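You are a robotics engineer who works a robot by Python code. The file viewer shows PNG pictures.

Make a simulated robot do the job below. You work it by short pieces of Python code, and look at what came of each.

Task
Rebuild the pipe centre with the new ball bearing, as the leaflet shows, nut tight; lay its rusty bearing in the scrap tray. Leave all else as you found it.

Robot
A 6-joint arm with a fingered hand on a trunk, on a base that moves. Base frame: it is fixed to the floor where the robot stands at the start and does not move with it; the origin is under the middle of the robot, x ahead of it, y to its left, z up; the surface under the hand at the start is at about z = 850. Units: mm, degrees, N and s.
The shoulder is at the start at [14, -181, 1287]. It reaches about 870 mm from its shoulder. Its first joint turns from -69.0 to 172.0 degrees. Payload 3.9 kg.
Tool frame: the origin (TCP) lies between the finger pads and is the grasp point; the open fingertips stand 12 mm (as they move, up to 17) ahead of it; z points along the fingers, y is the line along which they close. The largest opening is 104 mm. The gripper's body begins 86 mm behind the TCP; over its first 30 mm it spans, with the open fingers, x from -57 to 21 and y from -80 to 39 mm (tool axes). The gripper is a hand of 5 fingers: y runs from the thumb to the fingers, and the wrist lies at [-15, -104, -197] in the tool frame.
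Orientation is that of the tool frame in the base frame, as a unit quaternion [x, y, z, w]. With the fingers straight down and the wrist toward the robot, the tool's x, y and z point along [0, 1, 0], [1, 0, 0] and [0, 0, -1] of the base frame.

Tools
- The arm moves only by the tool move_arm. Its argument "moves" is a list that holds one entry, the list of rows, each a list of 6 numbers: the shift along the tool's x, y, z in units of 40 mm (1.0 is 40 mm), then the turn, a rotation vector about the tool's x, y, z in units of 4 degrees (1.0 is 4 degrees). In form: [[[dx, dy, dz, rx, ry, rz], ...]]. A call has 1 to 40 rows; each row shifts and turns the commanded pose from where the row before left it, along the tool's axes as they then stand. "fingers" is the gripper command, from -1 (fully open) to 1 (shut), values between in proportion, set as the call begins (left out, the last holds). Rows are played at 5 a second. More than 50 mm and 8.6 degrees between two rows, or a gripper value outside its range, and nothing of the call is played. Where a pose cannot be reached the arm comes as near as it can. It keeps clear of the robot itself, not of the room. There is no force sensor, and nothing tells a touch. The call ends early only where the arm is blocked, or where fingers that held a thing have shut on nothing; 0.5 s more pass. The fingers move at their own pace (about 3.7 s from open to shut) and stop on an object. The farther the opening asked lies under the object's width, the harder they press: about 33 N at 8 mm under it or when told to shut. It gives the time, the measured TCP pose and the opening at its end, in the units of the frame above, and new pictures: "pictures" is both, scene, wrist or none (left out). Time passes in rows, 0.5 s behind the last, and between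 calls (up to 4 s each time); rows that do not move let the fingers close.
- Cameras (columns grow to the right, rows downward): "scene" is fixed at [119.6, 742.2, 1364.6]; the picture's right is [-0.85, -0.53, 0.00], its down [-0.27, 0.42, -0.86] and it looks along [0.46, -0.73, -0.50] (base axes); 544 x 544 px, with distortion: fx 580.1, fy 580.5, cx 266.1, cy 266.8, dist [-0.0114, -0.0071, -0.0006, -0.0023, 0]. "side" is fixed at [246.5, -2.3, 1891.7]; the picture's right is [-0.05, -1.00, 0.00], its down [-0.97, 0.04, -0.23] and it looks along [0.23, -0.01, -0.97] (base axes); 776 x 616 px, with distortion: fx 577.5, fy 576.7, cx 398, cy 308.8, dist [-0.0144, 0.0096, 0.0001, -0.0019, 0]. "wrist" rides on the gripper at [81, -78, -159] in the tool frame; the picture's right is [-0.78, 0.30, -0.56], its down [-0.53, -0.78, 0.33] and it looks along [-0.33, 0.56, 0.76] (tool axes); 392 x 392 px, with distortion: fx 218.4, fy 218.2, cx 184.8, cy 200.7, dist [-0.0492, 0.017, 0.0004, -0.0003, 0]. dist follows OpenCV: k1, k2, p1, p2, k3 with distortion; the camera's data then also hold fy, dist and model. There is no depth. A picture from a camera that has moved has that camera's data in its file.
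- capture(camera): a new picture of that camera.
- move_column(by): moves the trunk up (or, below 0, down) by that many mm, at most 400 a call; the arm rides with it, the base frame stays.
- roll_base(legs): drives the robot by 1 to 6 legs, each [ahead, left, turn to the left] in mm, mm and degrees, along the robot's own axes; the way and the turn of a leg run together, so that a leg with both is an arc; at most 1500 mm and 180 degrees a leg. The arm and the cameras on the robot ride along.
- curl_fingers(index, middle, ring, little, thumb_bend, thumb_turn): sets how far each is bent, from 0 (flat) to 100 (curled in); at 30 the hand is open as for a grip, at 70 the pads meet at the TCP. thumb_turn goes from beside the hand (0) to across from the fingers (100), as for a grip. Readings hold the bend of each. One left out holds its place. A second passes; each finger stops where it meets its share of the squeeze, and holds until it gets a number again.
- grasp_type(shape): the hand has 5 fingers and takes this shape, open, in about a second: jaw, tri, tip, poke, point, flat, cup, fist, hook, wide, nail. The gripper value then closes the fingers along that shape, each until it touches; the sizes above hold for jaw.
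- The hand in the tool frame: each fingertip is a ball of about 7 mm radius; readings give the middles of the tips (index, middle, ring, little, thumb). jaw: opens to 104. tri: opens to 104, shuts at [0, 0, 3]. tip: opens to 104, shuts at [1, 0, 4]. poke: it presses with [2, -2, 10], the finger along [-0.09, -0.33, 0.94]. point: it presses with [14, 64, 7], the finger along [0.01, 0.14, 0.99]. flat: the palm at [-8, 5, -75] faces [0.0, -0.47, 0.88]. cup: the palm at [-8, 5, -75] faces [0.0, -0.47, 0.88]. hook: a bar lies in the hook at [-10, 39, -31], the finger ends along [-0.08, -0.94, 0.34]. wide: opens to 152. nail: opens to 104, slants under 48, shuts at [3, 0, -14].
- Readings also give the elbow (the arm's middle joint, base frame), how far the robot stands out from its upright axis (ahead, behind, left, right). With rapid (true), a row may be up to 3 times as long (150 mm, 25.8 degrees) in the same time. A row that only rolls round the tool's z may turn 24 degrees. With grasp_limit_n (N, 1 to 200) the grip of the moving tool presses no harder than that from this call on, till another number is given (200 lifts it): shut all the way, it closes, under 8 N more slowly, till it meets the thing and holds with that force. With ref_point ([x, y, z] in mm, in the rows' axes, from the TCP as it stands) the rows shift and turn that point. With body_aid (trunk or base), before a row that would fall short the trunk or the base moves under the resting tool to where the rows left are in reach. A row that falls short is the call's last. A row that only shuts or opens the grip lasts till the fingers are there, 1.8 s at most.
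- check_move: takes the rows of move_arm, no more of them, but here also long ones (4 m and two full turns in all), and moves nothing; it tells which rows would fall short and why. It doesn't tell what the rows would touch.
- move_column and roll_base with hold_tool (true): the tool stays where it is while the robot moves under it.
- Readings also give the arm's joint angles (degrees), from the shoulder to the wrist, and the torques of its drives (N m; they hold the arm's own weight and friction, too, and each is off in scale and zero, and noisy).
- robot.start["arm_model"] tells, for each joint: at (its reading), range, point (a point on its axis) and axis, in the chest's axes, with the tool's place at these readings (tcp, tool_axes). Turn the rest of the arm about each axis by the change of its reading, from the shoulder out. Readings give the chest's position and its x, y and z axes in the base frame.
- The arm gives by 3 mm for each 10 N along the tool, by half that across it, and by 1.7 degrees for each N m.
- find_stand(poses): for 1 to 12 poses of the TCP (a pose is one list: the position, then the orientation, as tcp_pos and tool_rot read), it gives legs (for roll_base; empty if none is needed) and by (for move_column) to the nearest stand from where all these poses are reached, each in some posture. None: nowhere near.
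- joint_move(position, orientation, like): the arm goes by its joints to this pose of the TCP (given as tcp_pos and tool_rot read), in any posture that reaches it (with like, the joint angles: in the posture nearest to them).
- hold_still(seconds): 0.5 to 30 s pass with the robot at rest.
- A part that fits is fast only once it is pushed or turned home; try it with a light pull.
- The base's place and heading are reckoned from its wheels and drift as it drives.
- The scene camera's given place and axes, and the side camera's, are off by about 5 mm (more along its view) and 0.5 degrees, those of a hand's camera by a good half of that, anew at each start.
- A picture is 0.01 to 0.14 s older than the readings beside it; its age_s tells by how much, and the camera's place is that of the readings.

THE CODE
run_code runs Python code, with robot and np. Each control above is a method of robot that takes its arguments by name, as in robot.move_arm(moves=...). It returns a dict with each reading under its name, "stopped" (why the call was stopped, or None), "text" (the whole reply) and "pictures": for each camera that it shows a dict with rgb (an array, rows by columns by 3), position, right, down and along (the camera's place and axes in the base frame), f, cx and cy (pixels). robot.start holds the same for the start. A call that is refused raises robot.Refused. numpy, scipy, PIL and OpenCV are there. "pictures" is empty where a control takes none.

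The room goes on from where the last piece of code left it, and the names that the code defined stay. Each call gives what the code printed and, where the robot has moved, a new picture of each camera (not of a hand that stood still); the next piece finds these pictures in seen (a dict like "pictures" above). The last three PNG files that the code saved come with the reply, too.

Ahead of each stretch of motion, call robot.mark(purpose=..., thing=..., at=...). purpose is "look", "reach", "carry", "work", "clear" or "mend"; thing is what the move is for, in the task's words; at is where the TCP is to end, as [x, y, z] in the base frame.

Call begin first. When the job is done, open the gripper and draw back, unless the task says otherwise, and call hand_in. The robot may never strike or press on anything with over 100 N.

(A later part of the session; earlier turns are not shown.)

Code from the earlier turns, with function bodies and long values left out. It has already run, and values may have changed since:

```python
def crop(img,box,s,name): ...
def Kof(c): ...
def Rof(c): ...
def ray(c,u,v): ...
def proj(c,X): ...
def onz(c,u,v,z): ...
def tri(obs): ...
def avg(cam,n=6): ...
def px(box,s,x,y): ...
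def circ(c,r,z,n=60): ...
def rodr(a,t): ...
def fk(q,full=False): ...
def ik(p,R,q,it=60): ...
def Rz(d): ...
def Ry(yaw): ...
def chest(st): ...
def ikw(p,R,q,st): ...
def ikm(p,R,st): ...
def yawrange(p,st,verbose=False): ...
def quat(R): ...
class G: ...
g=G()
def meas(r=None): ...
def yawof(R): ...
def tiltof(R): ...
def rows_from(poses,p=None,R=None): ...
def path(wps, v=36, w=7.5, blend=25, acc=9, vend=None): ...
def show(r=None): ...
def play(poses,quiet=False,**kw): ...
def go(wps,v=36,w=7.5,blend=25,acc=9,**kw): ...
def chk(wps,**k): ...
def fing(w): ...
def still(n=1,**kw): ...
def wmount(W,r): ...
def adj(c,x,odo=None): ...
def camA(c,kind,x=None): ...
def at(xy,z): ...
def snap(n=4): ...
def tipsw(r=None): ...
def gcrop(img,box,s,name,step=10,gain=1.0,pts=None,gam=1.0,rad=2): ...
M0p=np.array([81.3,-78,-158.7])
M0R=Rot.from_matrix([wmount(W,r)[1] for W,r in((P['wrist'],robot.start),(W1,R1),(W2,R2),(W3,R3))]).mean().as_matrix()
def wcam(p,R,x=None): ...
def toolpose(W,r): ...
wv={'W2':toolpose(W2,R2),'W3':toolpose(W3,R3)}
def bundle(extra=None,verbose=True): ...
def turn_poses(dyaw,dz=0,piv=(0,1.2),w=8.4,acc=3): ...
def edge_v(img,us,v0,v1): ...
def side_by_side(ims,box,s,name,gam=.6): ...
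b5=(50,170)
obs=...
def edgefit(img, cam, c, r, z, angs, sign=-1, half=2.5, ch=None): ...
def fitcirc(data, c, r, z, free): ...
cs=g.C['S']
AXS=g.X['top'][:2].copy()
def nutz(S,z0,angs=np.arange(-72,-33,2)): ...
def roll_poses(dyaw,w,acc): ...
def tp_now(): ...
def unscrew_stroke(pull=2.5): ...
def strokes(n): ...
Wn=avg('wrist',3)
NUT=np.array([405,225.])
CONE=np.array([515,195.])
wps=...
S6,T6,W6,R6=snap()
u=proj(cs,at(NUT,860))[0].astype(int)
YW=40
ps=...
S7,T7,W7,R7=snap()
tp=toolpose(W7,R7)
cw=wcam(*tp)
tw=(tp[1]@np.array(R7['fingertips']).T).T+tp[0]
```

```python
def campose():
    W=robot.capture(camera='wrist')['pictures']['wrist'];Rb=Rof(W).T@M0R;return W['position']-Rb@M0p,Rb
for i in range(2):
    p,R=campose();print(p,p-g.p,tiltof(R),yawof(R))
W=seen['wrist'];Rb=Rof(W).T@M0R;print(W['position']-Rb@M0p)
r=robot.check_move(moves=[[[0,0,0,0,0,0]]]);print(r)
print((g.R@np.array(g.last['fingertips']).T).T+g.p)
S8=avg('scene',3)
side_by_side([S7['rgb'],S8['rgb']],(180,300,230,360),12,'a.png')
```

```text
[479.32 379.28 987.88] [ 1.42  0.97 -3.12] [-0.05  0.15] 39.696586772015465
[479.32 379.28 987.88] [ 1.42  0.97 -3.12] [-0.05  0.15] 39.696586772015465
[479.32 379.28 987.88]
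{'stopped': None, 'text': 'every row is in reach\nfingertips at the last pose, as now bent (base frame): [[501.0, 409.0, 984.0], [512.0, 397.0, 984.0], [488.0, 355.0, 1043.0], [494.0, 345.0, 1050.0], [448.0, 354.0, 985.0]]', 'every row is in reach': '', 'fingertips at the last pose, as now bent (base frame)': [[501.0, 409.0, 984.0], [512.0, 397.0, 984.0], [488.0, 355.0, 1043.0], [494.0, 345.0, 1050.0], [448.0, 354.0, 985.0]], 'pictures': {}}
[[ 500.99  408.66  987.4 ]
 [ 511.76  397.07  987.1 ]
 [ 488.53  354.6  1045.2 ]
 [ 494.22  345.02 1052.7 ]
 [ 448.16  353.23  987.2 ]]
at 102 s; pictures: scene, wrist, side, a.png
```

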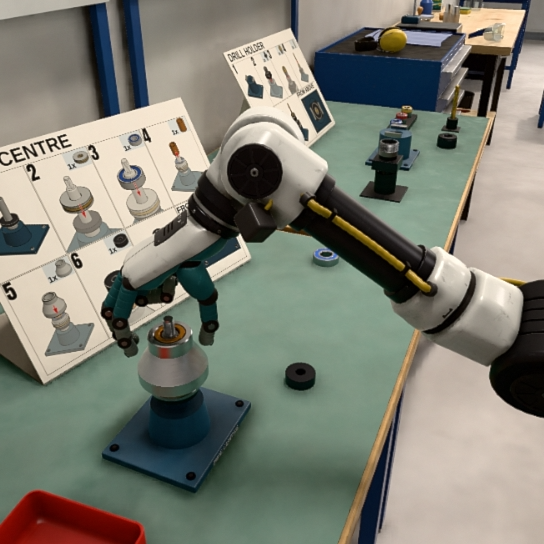

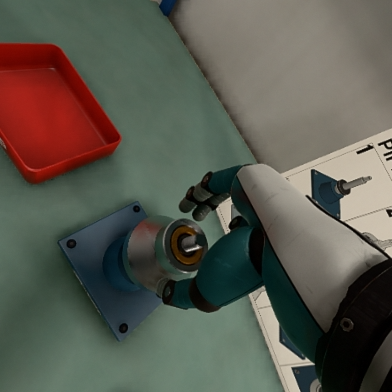

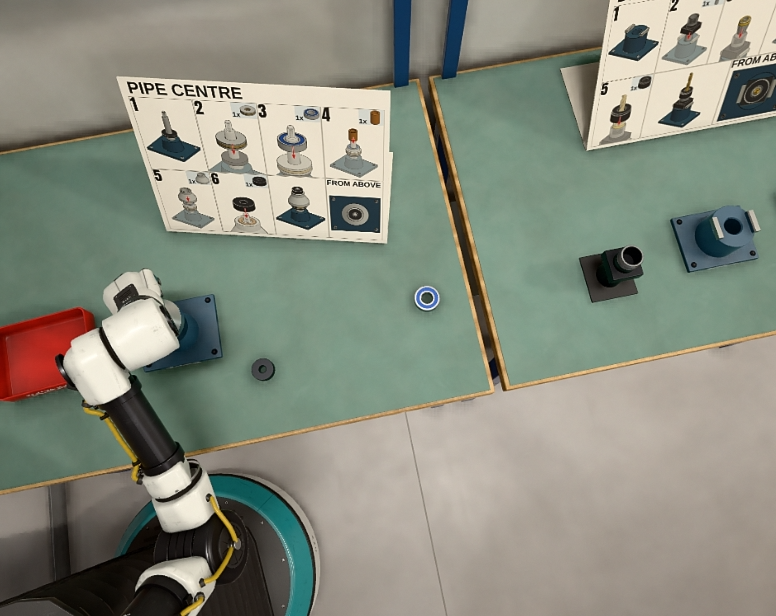

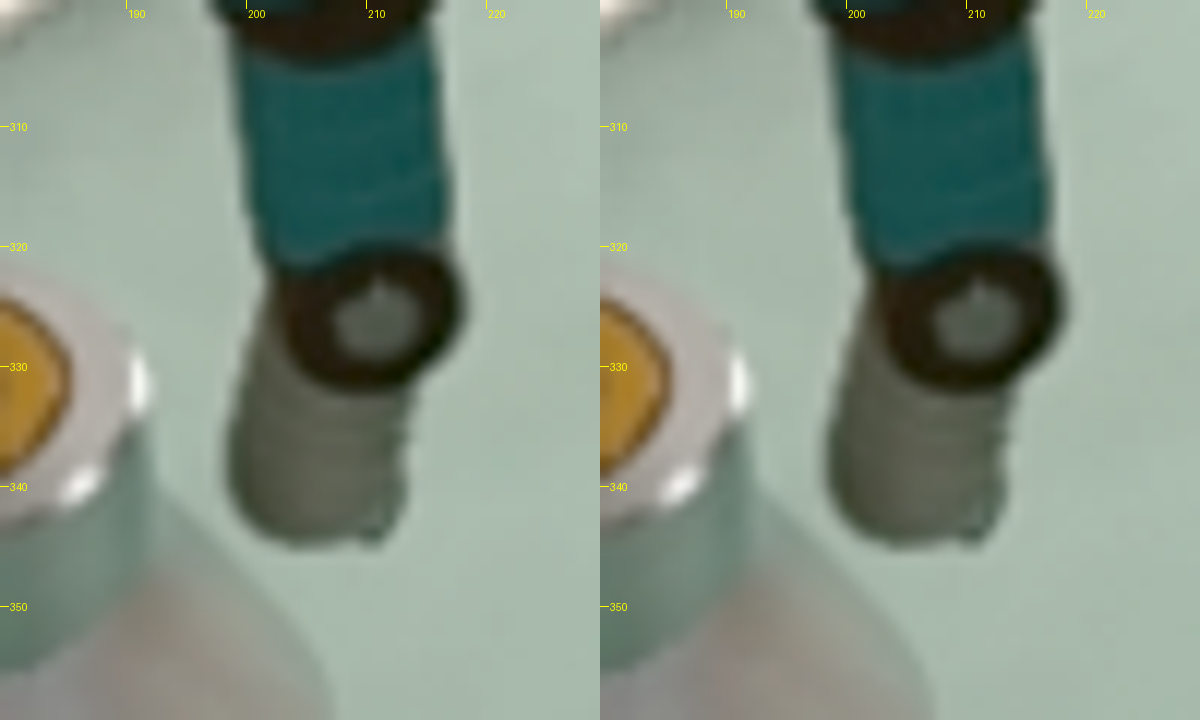

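```python
def rebase(k=1.0):
    p,R=tp_now();g.p=g.p+k*(p-g.p)
rebase(.85)
play([(at(AXS,991),Ry(YW))]*2,fingers=1.0,grasp_limit_n=30);print(tp_now()[0]-g.p)
S8,T8,W8,R8=snap(3)
gcrop(S8['rgb'],(105,270,235,400),8,'a.png',gam=.7)
```

```text
t 102.6 stop None p [476.6 378.8 990.9] yaw 39.8 tilt [-0.11  0.3 ] err [-1.3   0.48 -0.1 ] dyaw -0.2 w 44.4
  tips [[8.8, 29.3, 4.2], [-8.5, 28.7, 3.5], [-25.0, -7.1, -54.2], [-36.0, -8.9, -61.7], [0.2, -30.1, 2.8]] bend [53.0, 54.0, 95.0, 96.0, 51.0, 100.0]
  q [17.8, 19.9, 0.0, 109.2, 33.5, -89.7, -13.4] tq [13.05, 3.61, -1.43, 5.54, -0.58, 0.65, -0.14] trunk [-434.0, 23.0]
[-1.08  0.29 -0.36]
at 103 s; pictures: scene, wrist, side, a.png
```

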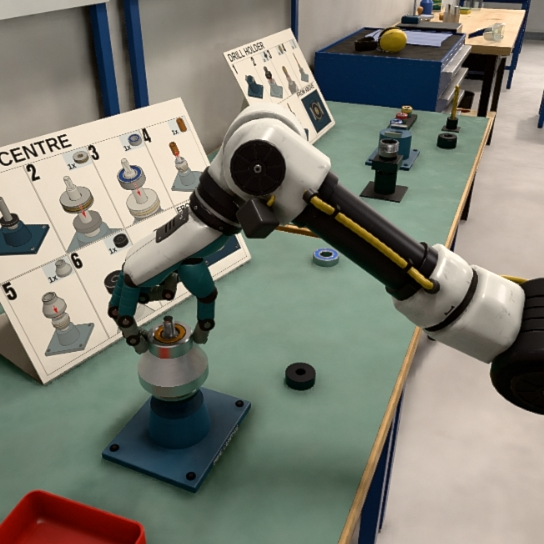

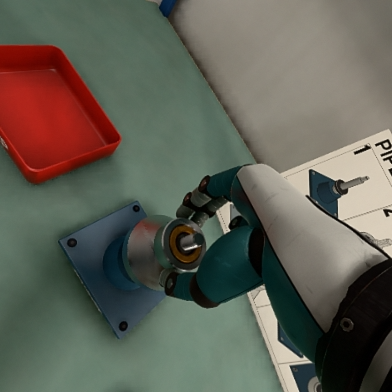

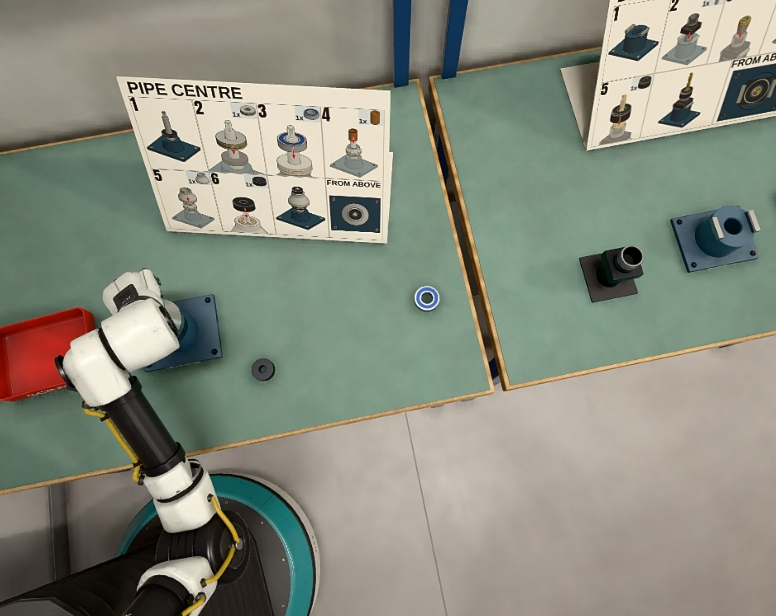

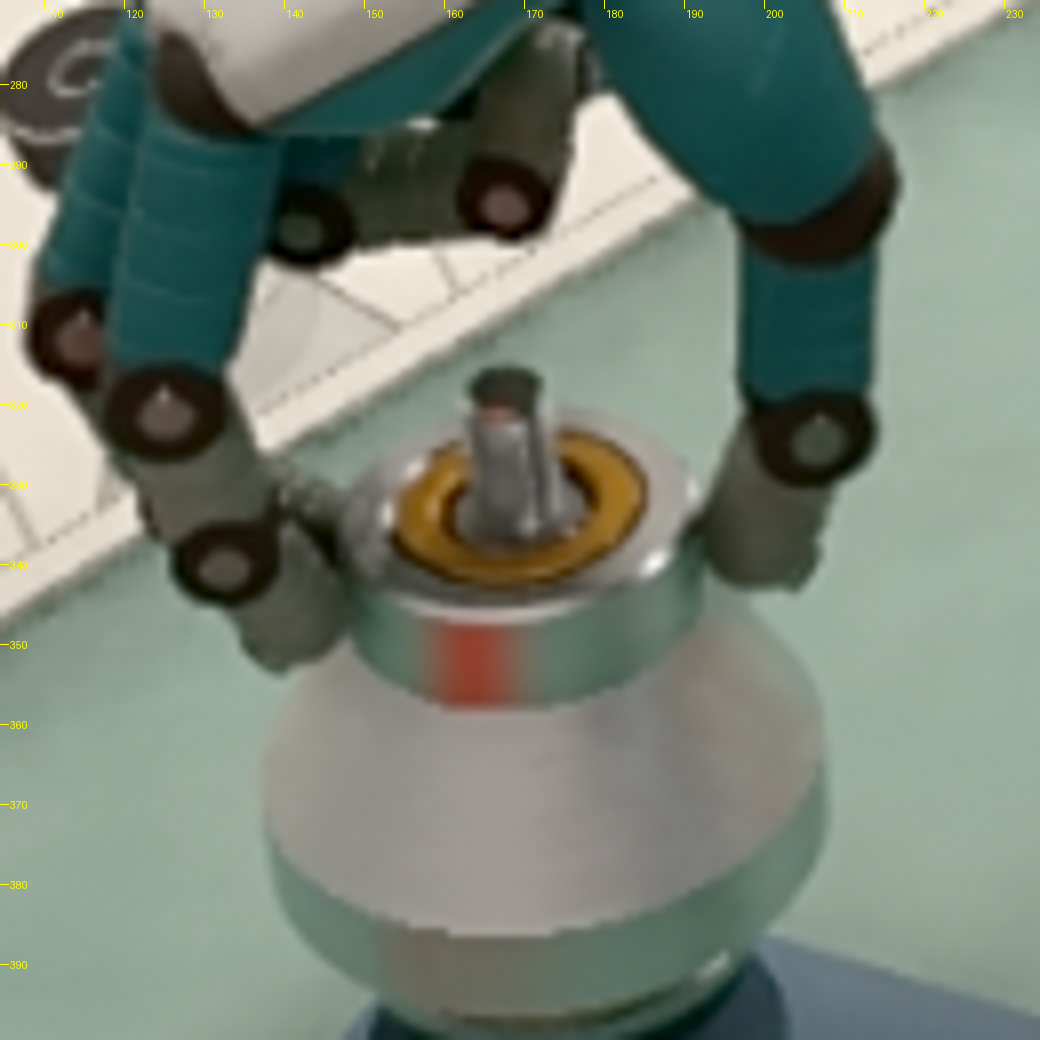

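```python
robot.mark(purpose='carry',thing='cone',at=[515,195,903])
ps=[(g.p,g.R)]*3+path([(at(AXS+[.3,0],1050),Ry(YW),9)],acc=3)
play(ps,fingers=1.0);print(tp_now()[0]-g.p)
S9,T9,W9,R9=snap(3)
gcrop(S9['rgb'],(95,220,245,420),6,'a.png',gam=.7)
gcrop(W9['rgb'],(90,180,230,320),7,'b.png',gam=.7)
```

```text
t 105.5 stop None p [ 475.5  377.  1052. ] yaw 39.8 tilt [-0.06  0.41] err [-2.7  -1.32  2.  ] dyaw -0.2 w 33.1
  tips [[9.2, 26.0, 4.0], [-8.7, 25.7, 3.5], [-24.5, -5.2, -65.0], [-36.3, -5.0, -69.6], [0.6, -27.2, 3.3]] bend [55.0, 55.0, 100.0, 100.0, 55.0, 100.0]
  q [23.0, 22.4, 0.0, 114.2, 36.8, -98.2, -8.5] tq [18.42, 5.23, -1.43, 7.45, -0.54, 1.49, -0.01] trunk [-434.0, 23.0]
[-2.37 -1.55  1.25]
at 106 s; pictures: scene, wrist, side, a.png, b.png
```

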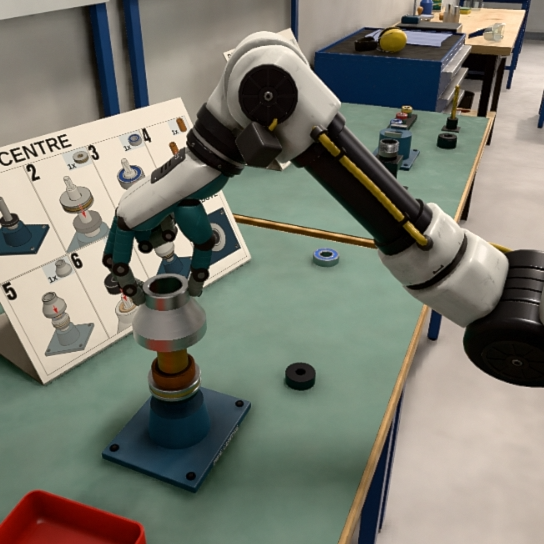

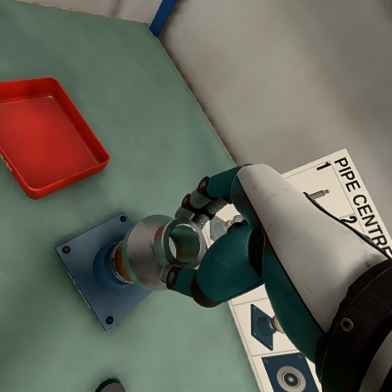

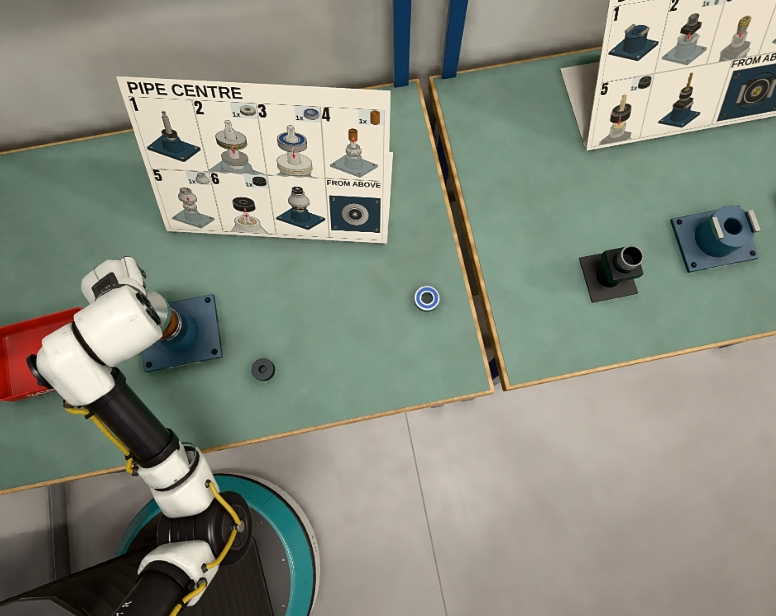

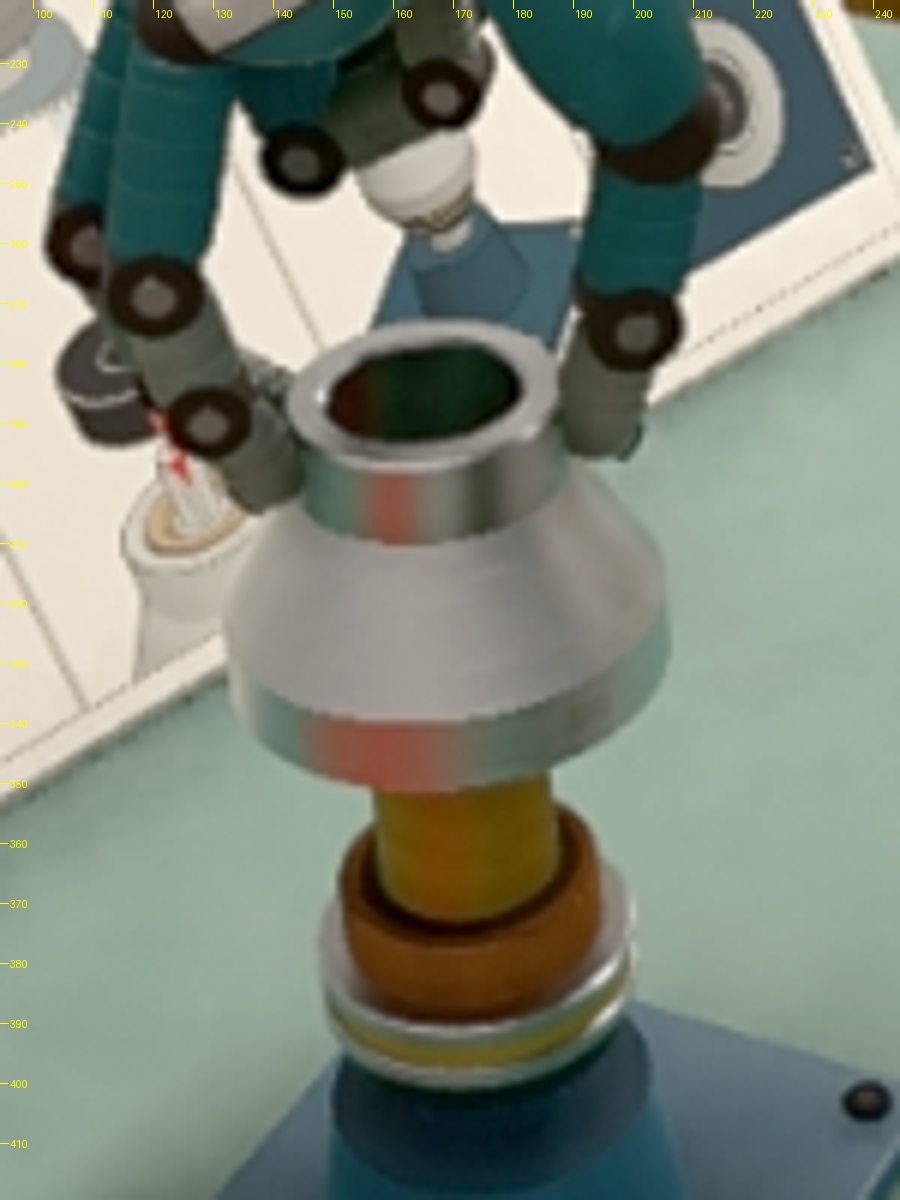

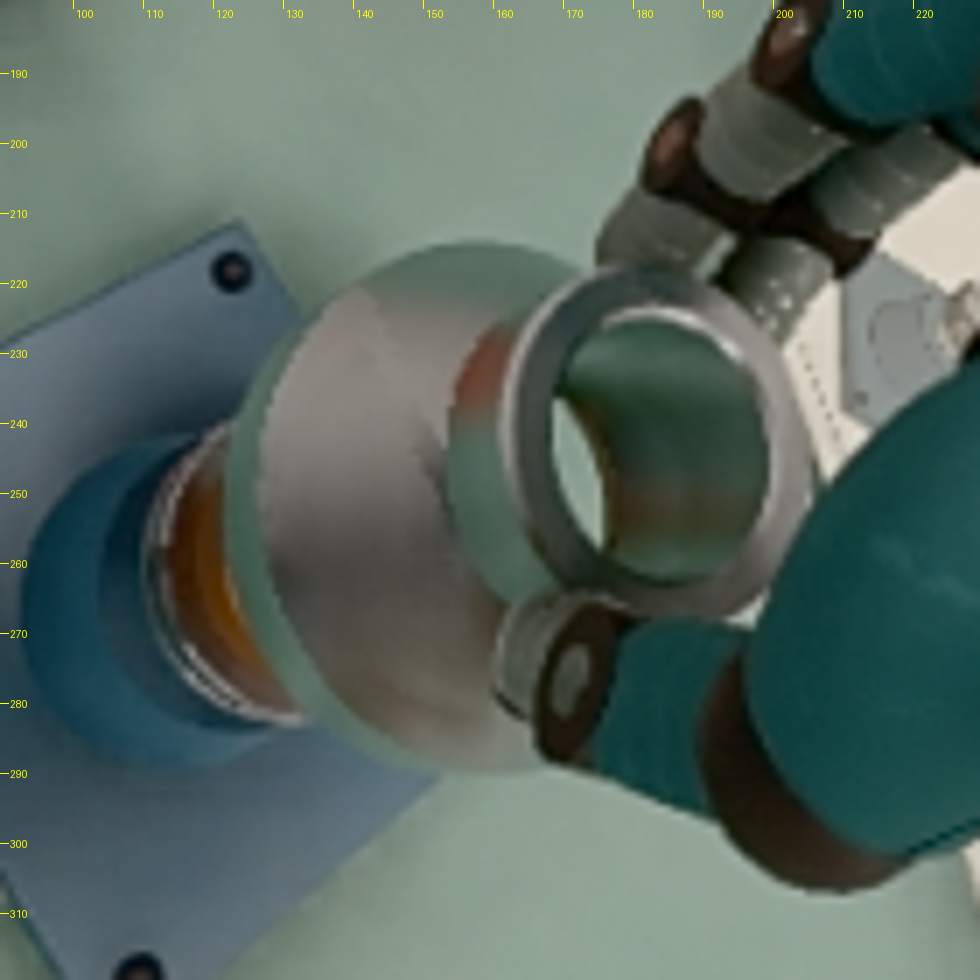

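```python
wv['W6']=toolpose(W6,R6);wv['W7']=toolpose(W7,R7)
obs+=[('FL','W6',px((50,0),5,150,261)),('FR','W6',px((50,0),5,540,752)),('BR','W6',px((50,0),5,780,605)),
('FL','W7',px(b5,6,129,442)),('BL','W7',px(b5,6,520,233)),('FR','W7',px(b5,6,441,949)),('top','W7',px(b5,6,905,420))]
s=bundle();cs=g.C['S'];ct=g.C['T']
for it in range(3):
    c0=(405,223) if it==0 else (d['x'],d['y']);z0=867 if it==0 else d['z']
    e1=edgefit(S9['rgb'],cs,c0,19,z0,np.arange(-145,25,5));e2=edgefit(T9['rgb'],ct,c0,19,z0,np.arange(-25,140,5))
    d,e=fitcirc([(cs,e1),(ct,e2)],c0,19,z0,'xyzr');print('nut top',d,e)
g.nut=d
e1=edgefit(S9['rgb'],cs,(d['x'],d['y']),d['r'],d['z']-15,np.arange(60,180,5));print('nut bottom',fitcirc([(cs,e1)],(d['x'],d['y']),d['r'],d['z']-15,'z'))
rings=[(22.7,952),(22.7,938),(27.5,938),(27.5,926),(16,952)]
gcrop(S9['rgb'],(135,340,215,410),12,'a.png',gam=.7,pts=[proj(cs,circ(g.X['top'],r,z)) for r,z in rings],rad=1)
gcrop(S9['rgb'],(275,350,325,400),14,'b.png',gam=.6,pts=[proj(cs,circ((d['x'],d['y']),d['r'],d['z'])),e1])
rings=[(22.7,1055),(22.7,1041),(38,1015),(38,1001)]
gcrop(S9['rgb'],(120,260,220,360),9,'c.png',gam=.7,pts=[proj(cs,circ(tp_now()[0],r,z)) for r,z in rings],rad=1)
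```

```text
cost 11.179092106800237 n 70
[[ 0.43  1.75  2.64  0.08  0.15 -0.06]
 [ 0.61 -1.42 -0.03  0.07 -0.31 -0.03]
 [-0.17 -2.78 -1.23  0.16 -0.14  0.13]] [ 6.77 -5.16  0.38]
[[ 0.05 -0.17  0.15  0.05 -0.03  0.01]
 [-0.21  0.17 -0.17 -0.03  0.09 -0.04]
 [ 0.35 -0.2  -0.01  0.    0.    0.  ]
 [-0.33  0.02  0.01 -0.05 -0.06  0.  ]
 [ 0.03 -0.04  0.25  0.02 -0.01 -0.01]
 [ 0.03  0.14 -0.09  0.02  0.    0.02]]
BL [516.62 444.35 862.87] [0.56 0.53 1.32]
BR [535.73 327.96 862.87] [0.5  0.46 1.32]
FL [420.07 428.59 862.88] [0.49 0.5  1.3 ]
FR [438.99 312.22 862.95] [0.43 0.41 1.31]
brg [523.37 -74.9  864.7 ] [1.6  1.78 1.97]
lbl [677.71 412.05 854.56] [1.74 1.31 2.12]
lbr [637.13  -6.34 853.48] [1.78 2.07 2.27]
ltr [ 784.69  -20.2  1115.42] [2.23 2.33 1.88]
tc [ 347.53 -185.84  852.75] [2.25 2.52 2.2 ]
top [ 477.9   378.3  1014.41] [0.37 0.38 1.07]
nut top {'x': 403.42, 'y': 225.04, 'r': 19.93, 'z': 864.92} 0.14
nut top {'x': 403.44, 'y': 225.19, 'r': 19.71, 'z': 865.21} 0.16
nut top {'x': 403.44, 'y': 225.19, 'r': 19.7, 'z': 865.22} 0.16
nut bottom ({'x': 403.44, 'y': 225.19, 'r': 19.7, 'z': 852.92}, 0.09)
at 106 s; pictures: a.png, b.png, c.png
```

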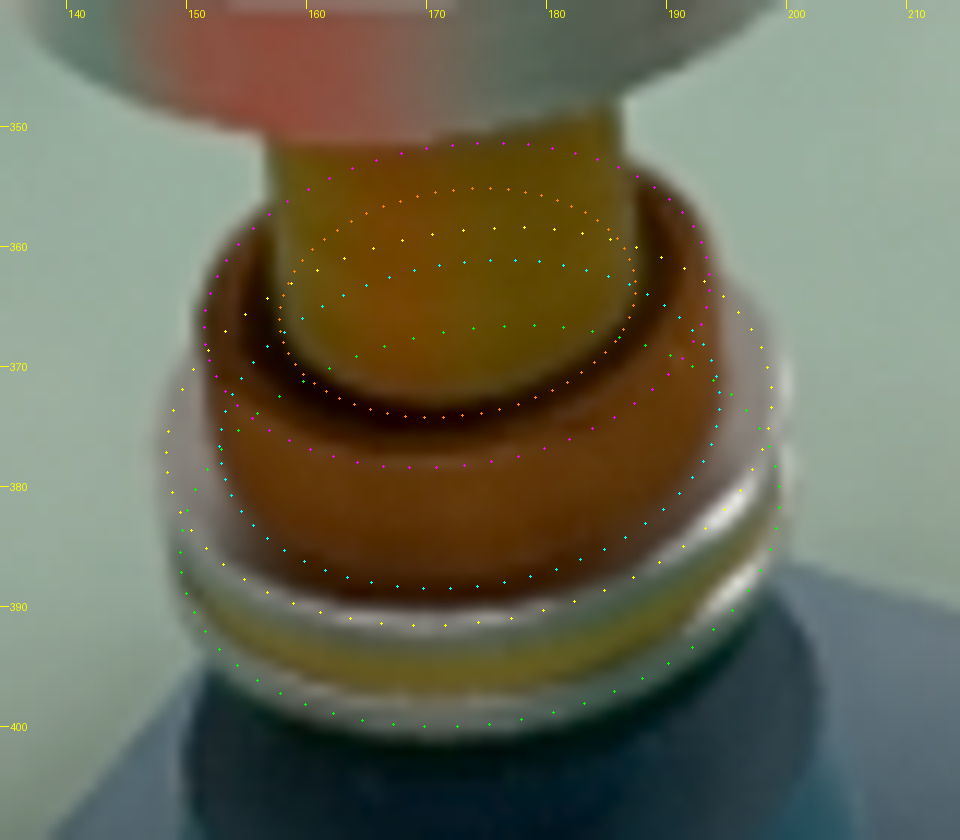

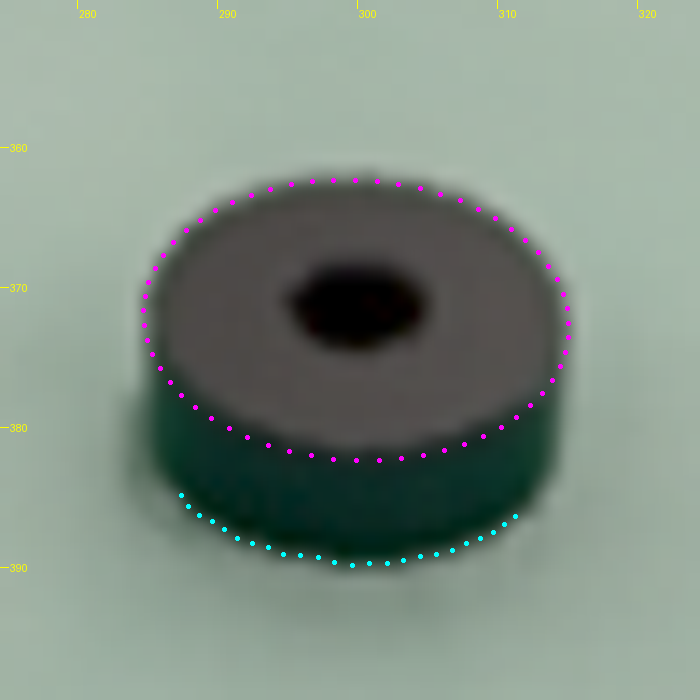

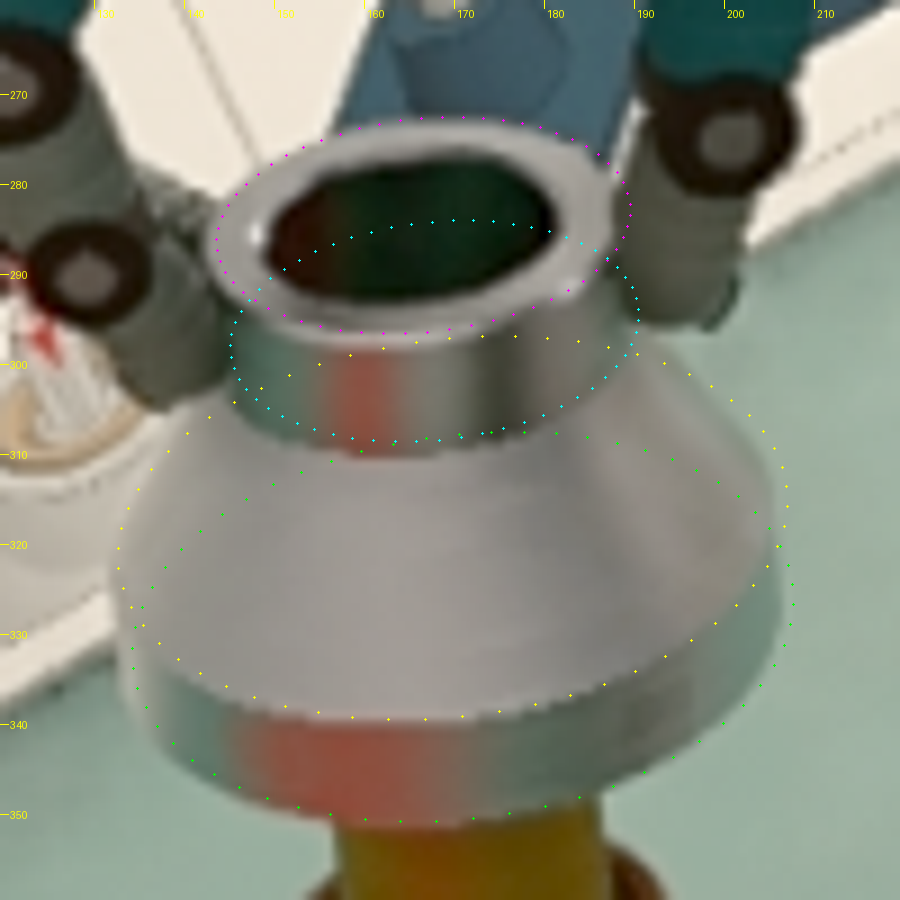

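```python
rebase(.5)
wps=[(at(AXS,1086),Ry(YW),14),(at(AXS*.45+CONE*.55,1086),Ry(36)),(at(CONE,1000),Ry(32)),(at(CONE,925),Ry(30)),(at(CONE,902.3),Ry(30),6)]
go(wps,v=28,blend=14,acc=7);print(tp_now()[0]-g.p,g.last['chest position'],g.last['chest axes'])
S10,T10,W10,R10=snap(3)
u=proj(cs,at(CONE,880))[0].astype(int)
gcrop(S10['rgb'],(u[0]-45,u[1]-50,u[0]+45,u[1]+40),10,'a.png',gam=.7,pts=[proj(cs,circ(tp_now()[0],38,851.5)),proj(cs,circ(tp_now()[0],22.7,905.7))],rad=1)
side_by_side([W9['rgb'],W10['rgb']],(115,200,215,300),7,'b.png')
```

```text
t 109.9 stop None p [516.4 195.6 902.5] yaw 30.0 tilt [ 0.04 -0.16] err [1.4 0.6 0.2] dyaw -0.0 w 33.3
  tips [[7.8, 26.6, 4.2], [-8.7, 25.7, 3.5], [-24.5, -5.2, -65.0], [-36.3, -5.0, -69.6], [-0.5, -26.9, 2.5]] bend [55.0, 55.0, 100.0, 100.0, 55.0, 100.0]
  q [11.6, 41.7, 0.0, 85.4, 52.8, -62.9, -20.0] tq [15.51, 11.52, -1.45, 7.08, -0.86, 1.36, -0.1] trunk [-434.0, 23.0]
[ 0.89 -0.34  0.25] [-101.5, 499.3, 1330.0] [[0.9648, 0.263, -0.0031], [-0.263, 0.9648, 0.0043], [0.0041, -0.0034, 1.0]]
at 110 s; pictures: scene, wrist, side, a.png, b.png
```

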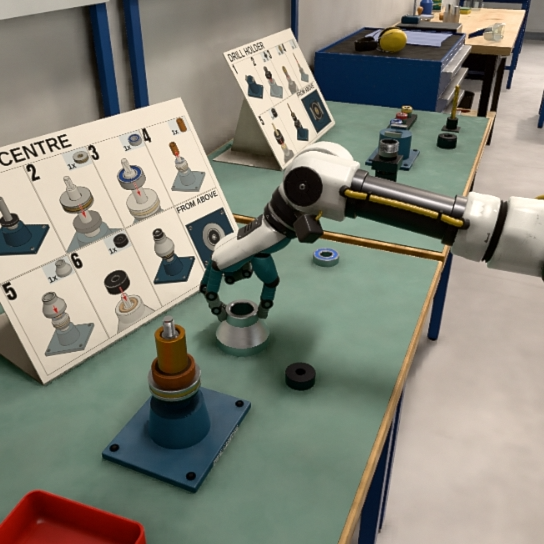

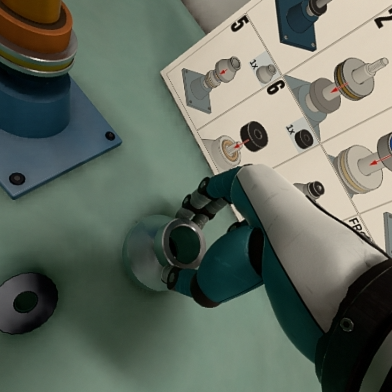

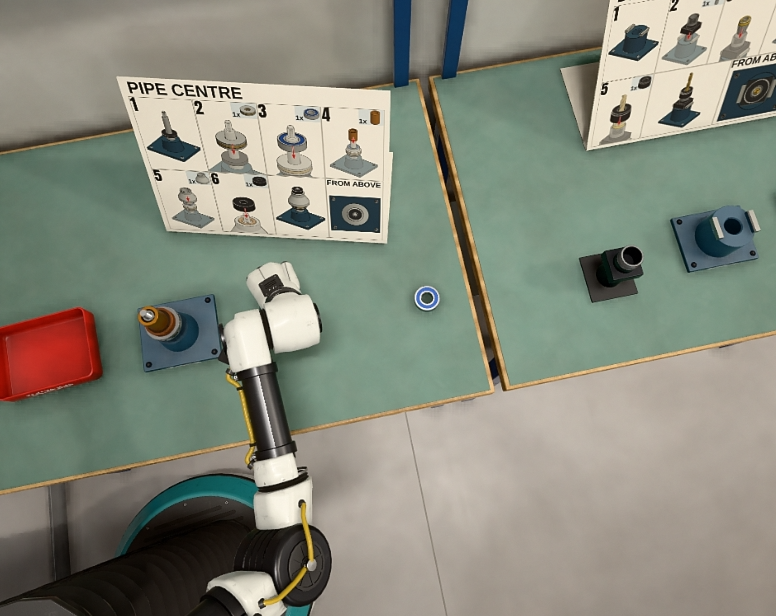

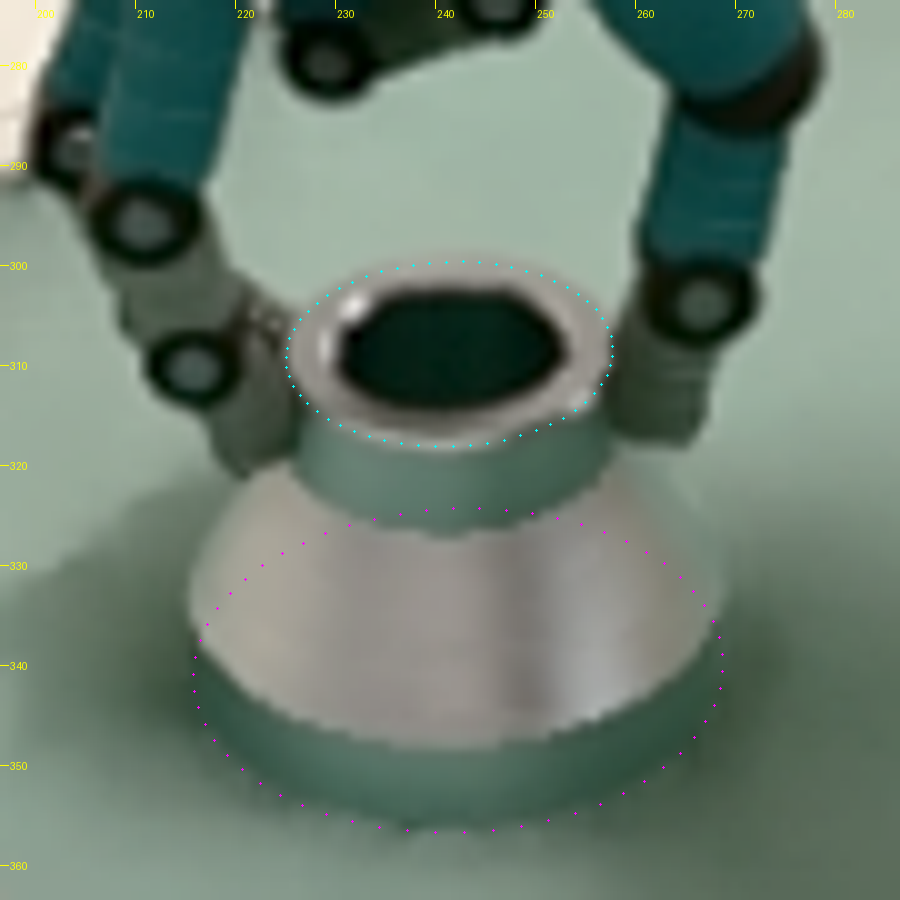

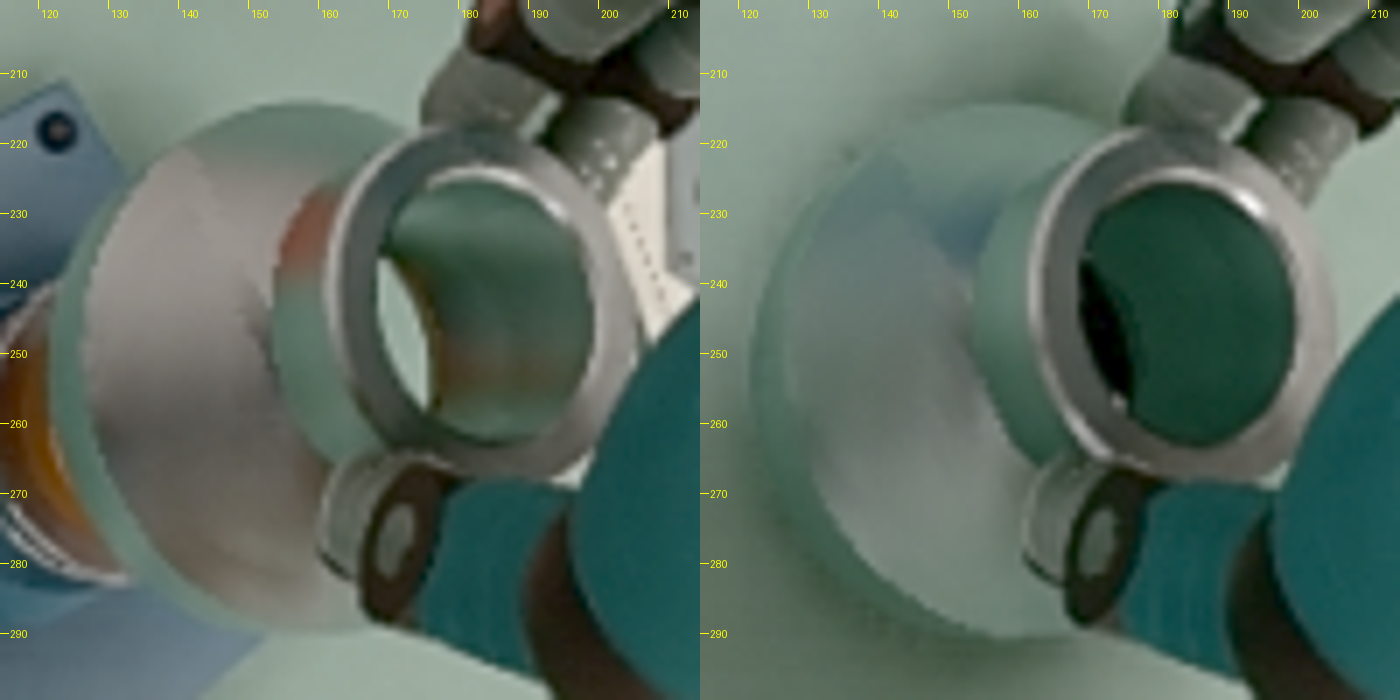

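```python
g.conepose=tp_now()
play([(g.p+[0,0,-1.2],g.R)]);print(tp_now()[0]-g.p)
robot.mark(purpose='reach',thing='bronze sleeve',at=[478,378,985])
ps=[(g.p,g.R)]+path([(at(CONE,985),Ry(32)),(at(AXS*.5+CONE*.5,1048),Ry(37)),(at(AXS,1048),Ry(YW)),(at(AXS,1020),Ry(YW),16),(at(AXS,985),Ry(YW),12)],blend=18)
play(ps,fingers=fing(58));print(tp_now()[0]-g.p,g.last['chest position'],g.last['chest axes'])
S11,T11,W11,R11=snap(3);tp=toolpose(W11,R11);cw=wcam(*tp);tw=(tp[1]@np.array(R11['fingertips']).T).T+tp[0]
gcrop(S11['rgb'],(105,270,235,400),8,'a.png',gam=.7,pts=[proj(cs,circ(AXS,16,995)),proj(cs,tw)])
gcrop(W11['rgb'],(50,170,230,350),6,'b.png',gam=.7,pts=[proj(cw,[g.X[k] for k in('top','FL','BL','FR')]),proj(cw,circ(AXS,16,995)),proj(cw,tw)])
```

```text
t 110.3 stop None p [516.3 195.7 902.3] yaw 30.0 tilt [ 0.1  -0.06] err [1.3 0.7 1.2] dyaw -0.0 w 33.3
  tips [[7.8, 26.6, 4.2], [-8.7, 25.7, 3.5], [-24.5, -5.2, -65.0], [-36.3, -5.0, -69.6], [-0.5, -26.9, 2.5]] bend [55.0, 55.0, 100.0, 100.0, 55.0, 100.0]
  q [11.5, 41.7, 0.0, 85.5, 52.8, -62.7, -20.0] tq [13.39, 11.49, -1.39, 7.03, -0.58, 1.15, 0.0] trunk [-434.0, 23.0]
[ 0.78 -0.25  1.25]
t 114.7 stop None p [477.7 378.1 984.2] yaw 40.2 tilt [0.1  0.21] err [-0.2  -0.22 -0.8 ] dyaw 0.2 w 59.8
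  tips [[9.2, 36.3, 4.3], [-8.4, 36.8, 4.0], [-24.8, -7.0, -55.4], [-34.9, -8.5, -61.6], [0.1, -36.9, 2.6]] bend [47.0, 47.0, 95.0, 96.0, 47.0, 100.0]
  q [17.3, 20.0, 0.0, 108.7, 33.6, -88.7, -14.1] tq [12.61, 3.52, -1.43, 6.01, -0.62, 0.79, -0.15] trunk [-434.0, 23.0]
[ 0.07 -0.4  -0.42] [-102.3, 500.8, 1331.9] [[0.9648, 0.263, -0.0027], [-0.263, 0.9648, 0.0028], [0.0033, -0.002, 1.0]]
at 115 s; pictures: scene, wrist, side, a.png, b.png
```

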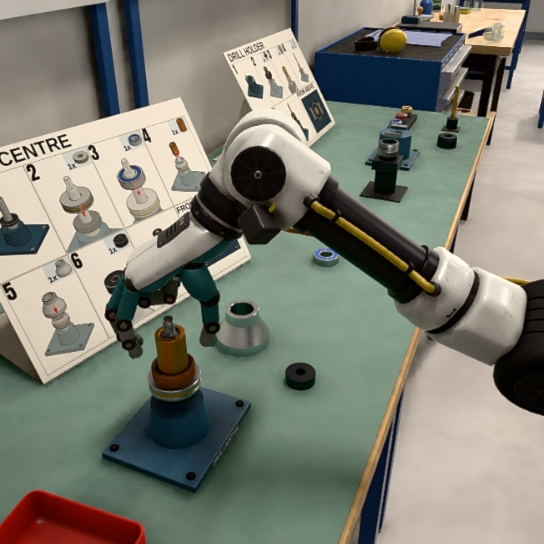

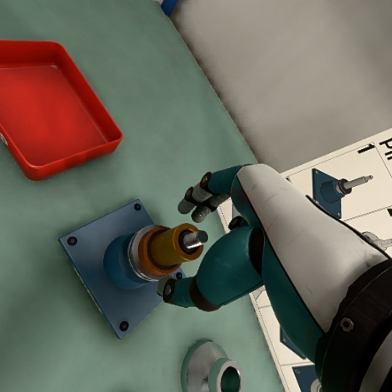

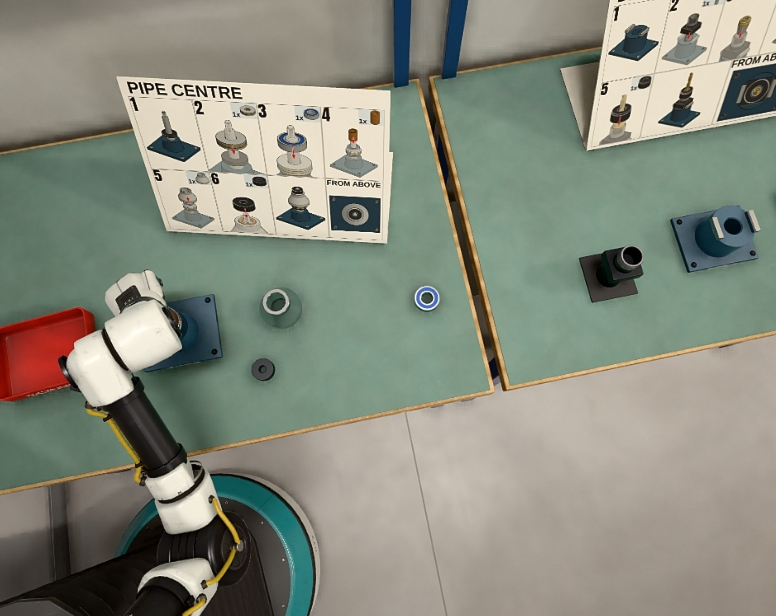

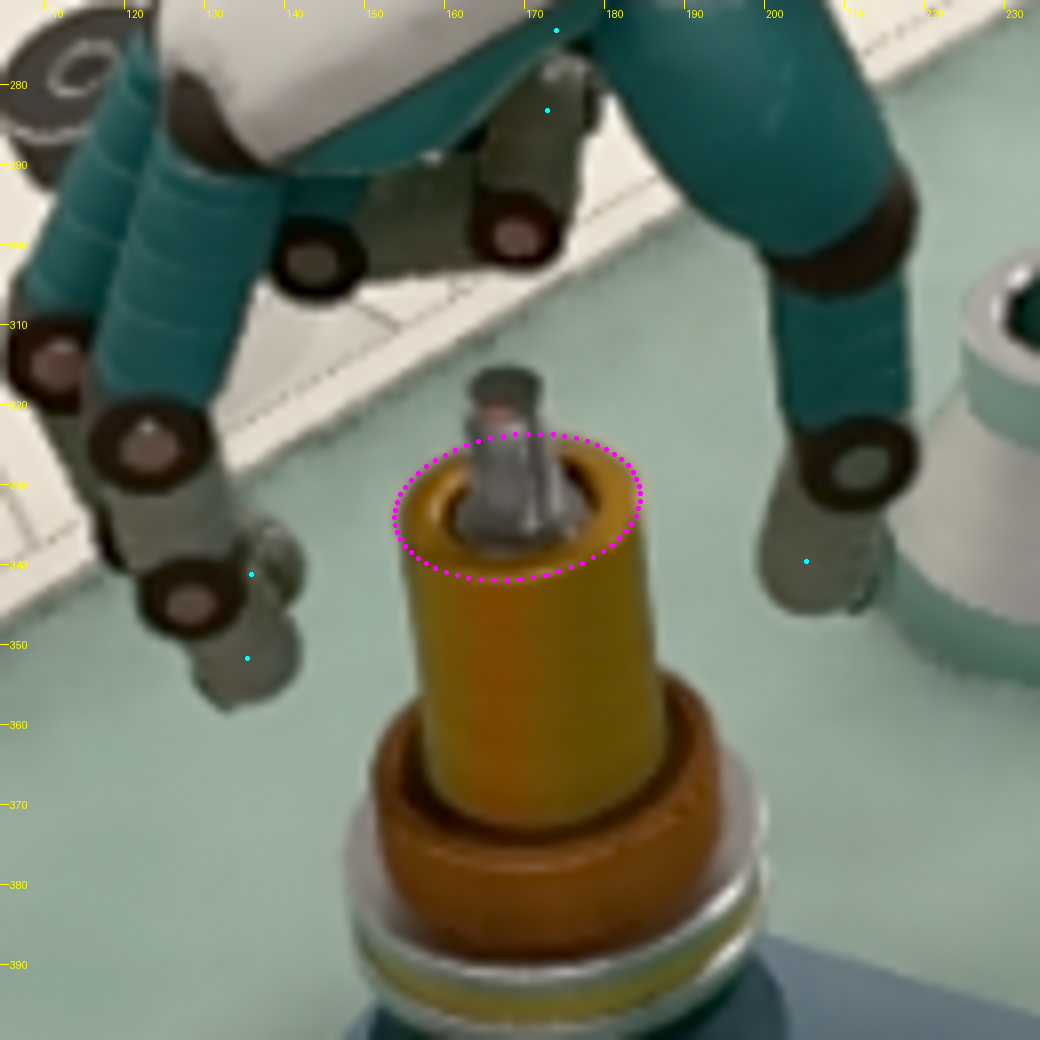

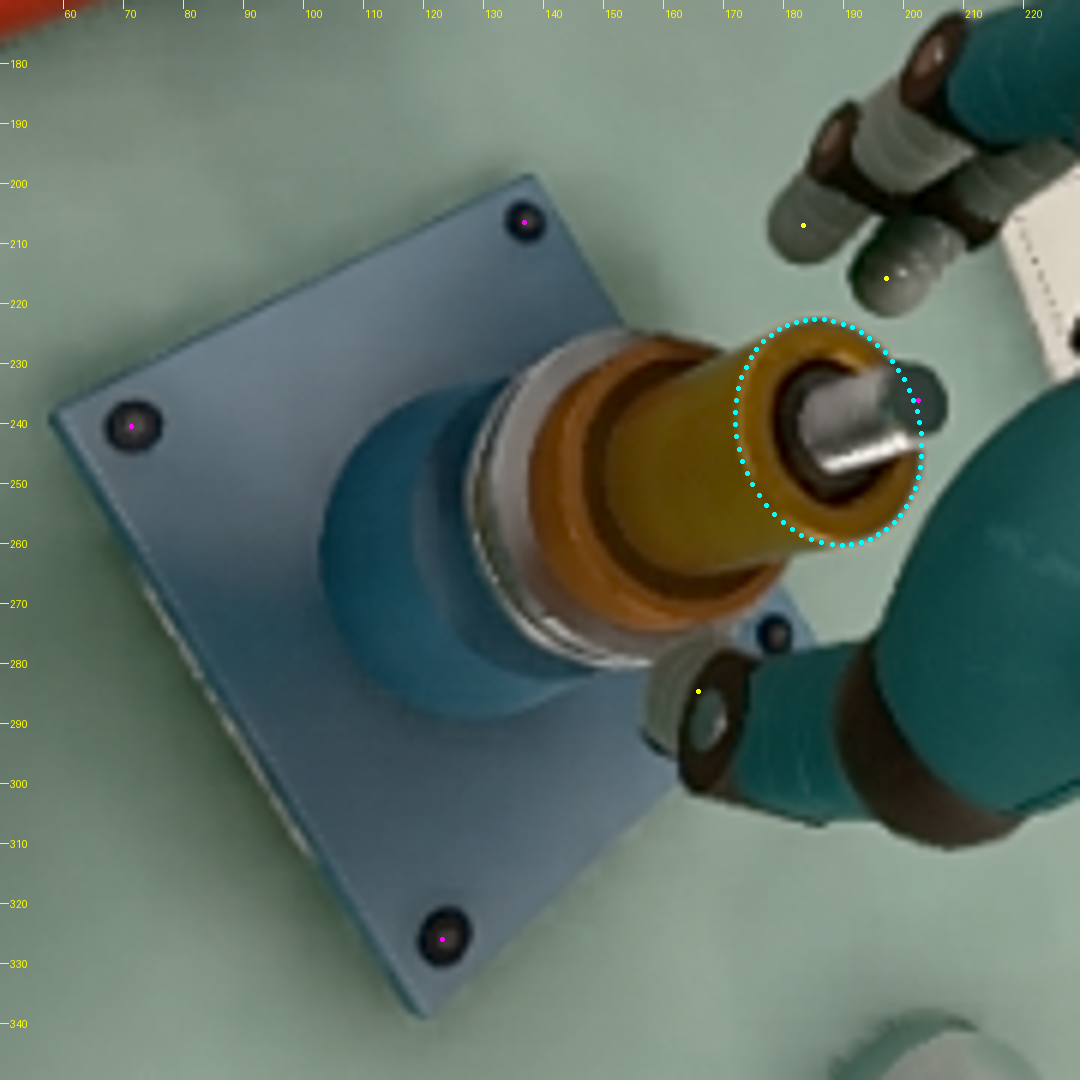

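```python
robot.mark(purpose='carry',thing='bronze sleeve',at=[420,110,884])
ps=[(g.p,g.R)]+path([(at(AXS+[.5,.5],1062),Ry(YW),9)],acc=3)
play(ps,fingers=1.0,grasp_limit_n=18);print(tp_now()[0]-g.p)
S12,T12,W12,R12=snap(3);tp=toolpose(W12,R12);cw=wcam(*tp)
gcrop(S12['rgb'],(105,220,235,400),6,'a.png',gam=.7,pts=[proj(cs,circ(tp[0],16,tp[0][2]+10.4)),proj(cs,circ(tp[0],16,tp[0][2]-32.6))],rad=1)
gcrop(W12['rgb'],(110,190,230,310),8,'b.png',gam=.7,pts=[proj(cw,circ(tp[0],16,tp[0][2]+10.4)),proj(cw,circ(tp[0],16,tp[0][2]-32.6))],rad=1)
```

```text
t 119.0 stop None p [ 478.5  378.4 1062.1] yaw 40.2 tilt [0.1  0.21] err [ 0.1  -0.42  0.1 ] dyaw 0.2 w 21.7
  tips [[8.0, 17.0, 3.7], [-8.5, 16.3, 3.5], [-24.6, -3.6, -65.9], [-36.9, -6.2, -70.5], [-1.5, -22.0, 3.1]] bend [62.0, 63.0, 100.0, 100.0, 59.0, 100.0]
  q [24.7, 22.4, 0.0, 114.0, 37.2, -99.5, -8.4] tq [15.02, 4.21, -1.4, 5.85, -0.51, 0.8, -0.08] trunk [-434.0, 23.0]
[ 0.63 -0.25  0.51]
at 119 s; pictures: scene, wrist, side, a.png, b.png
```

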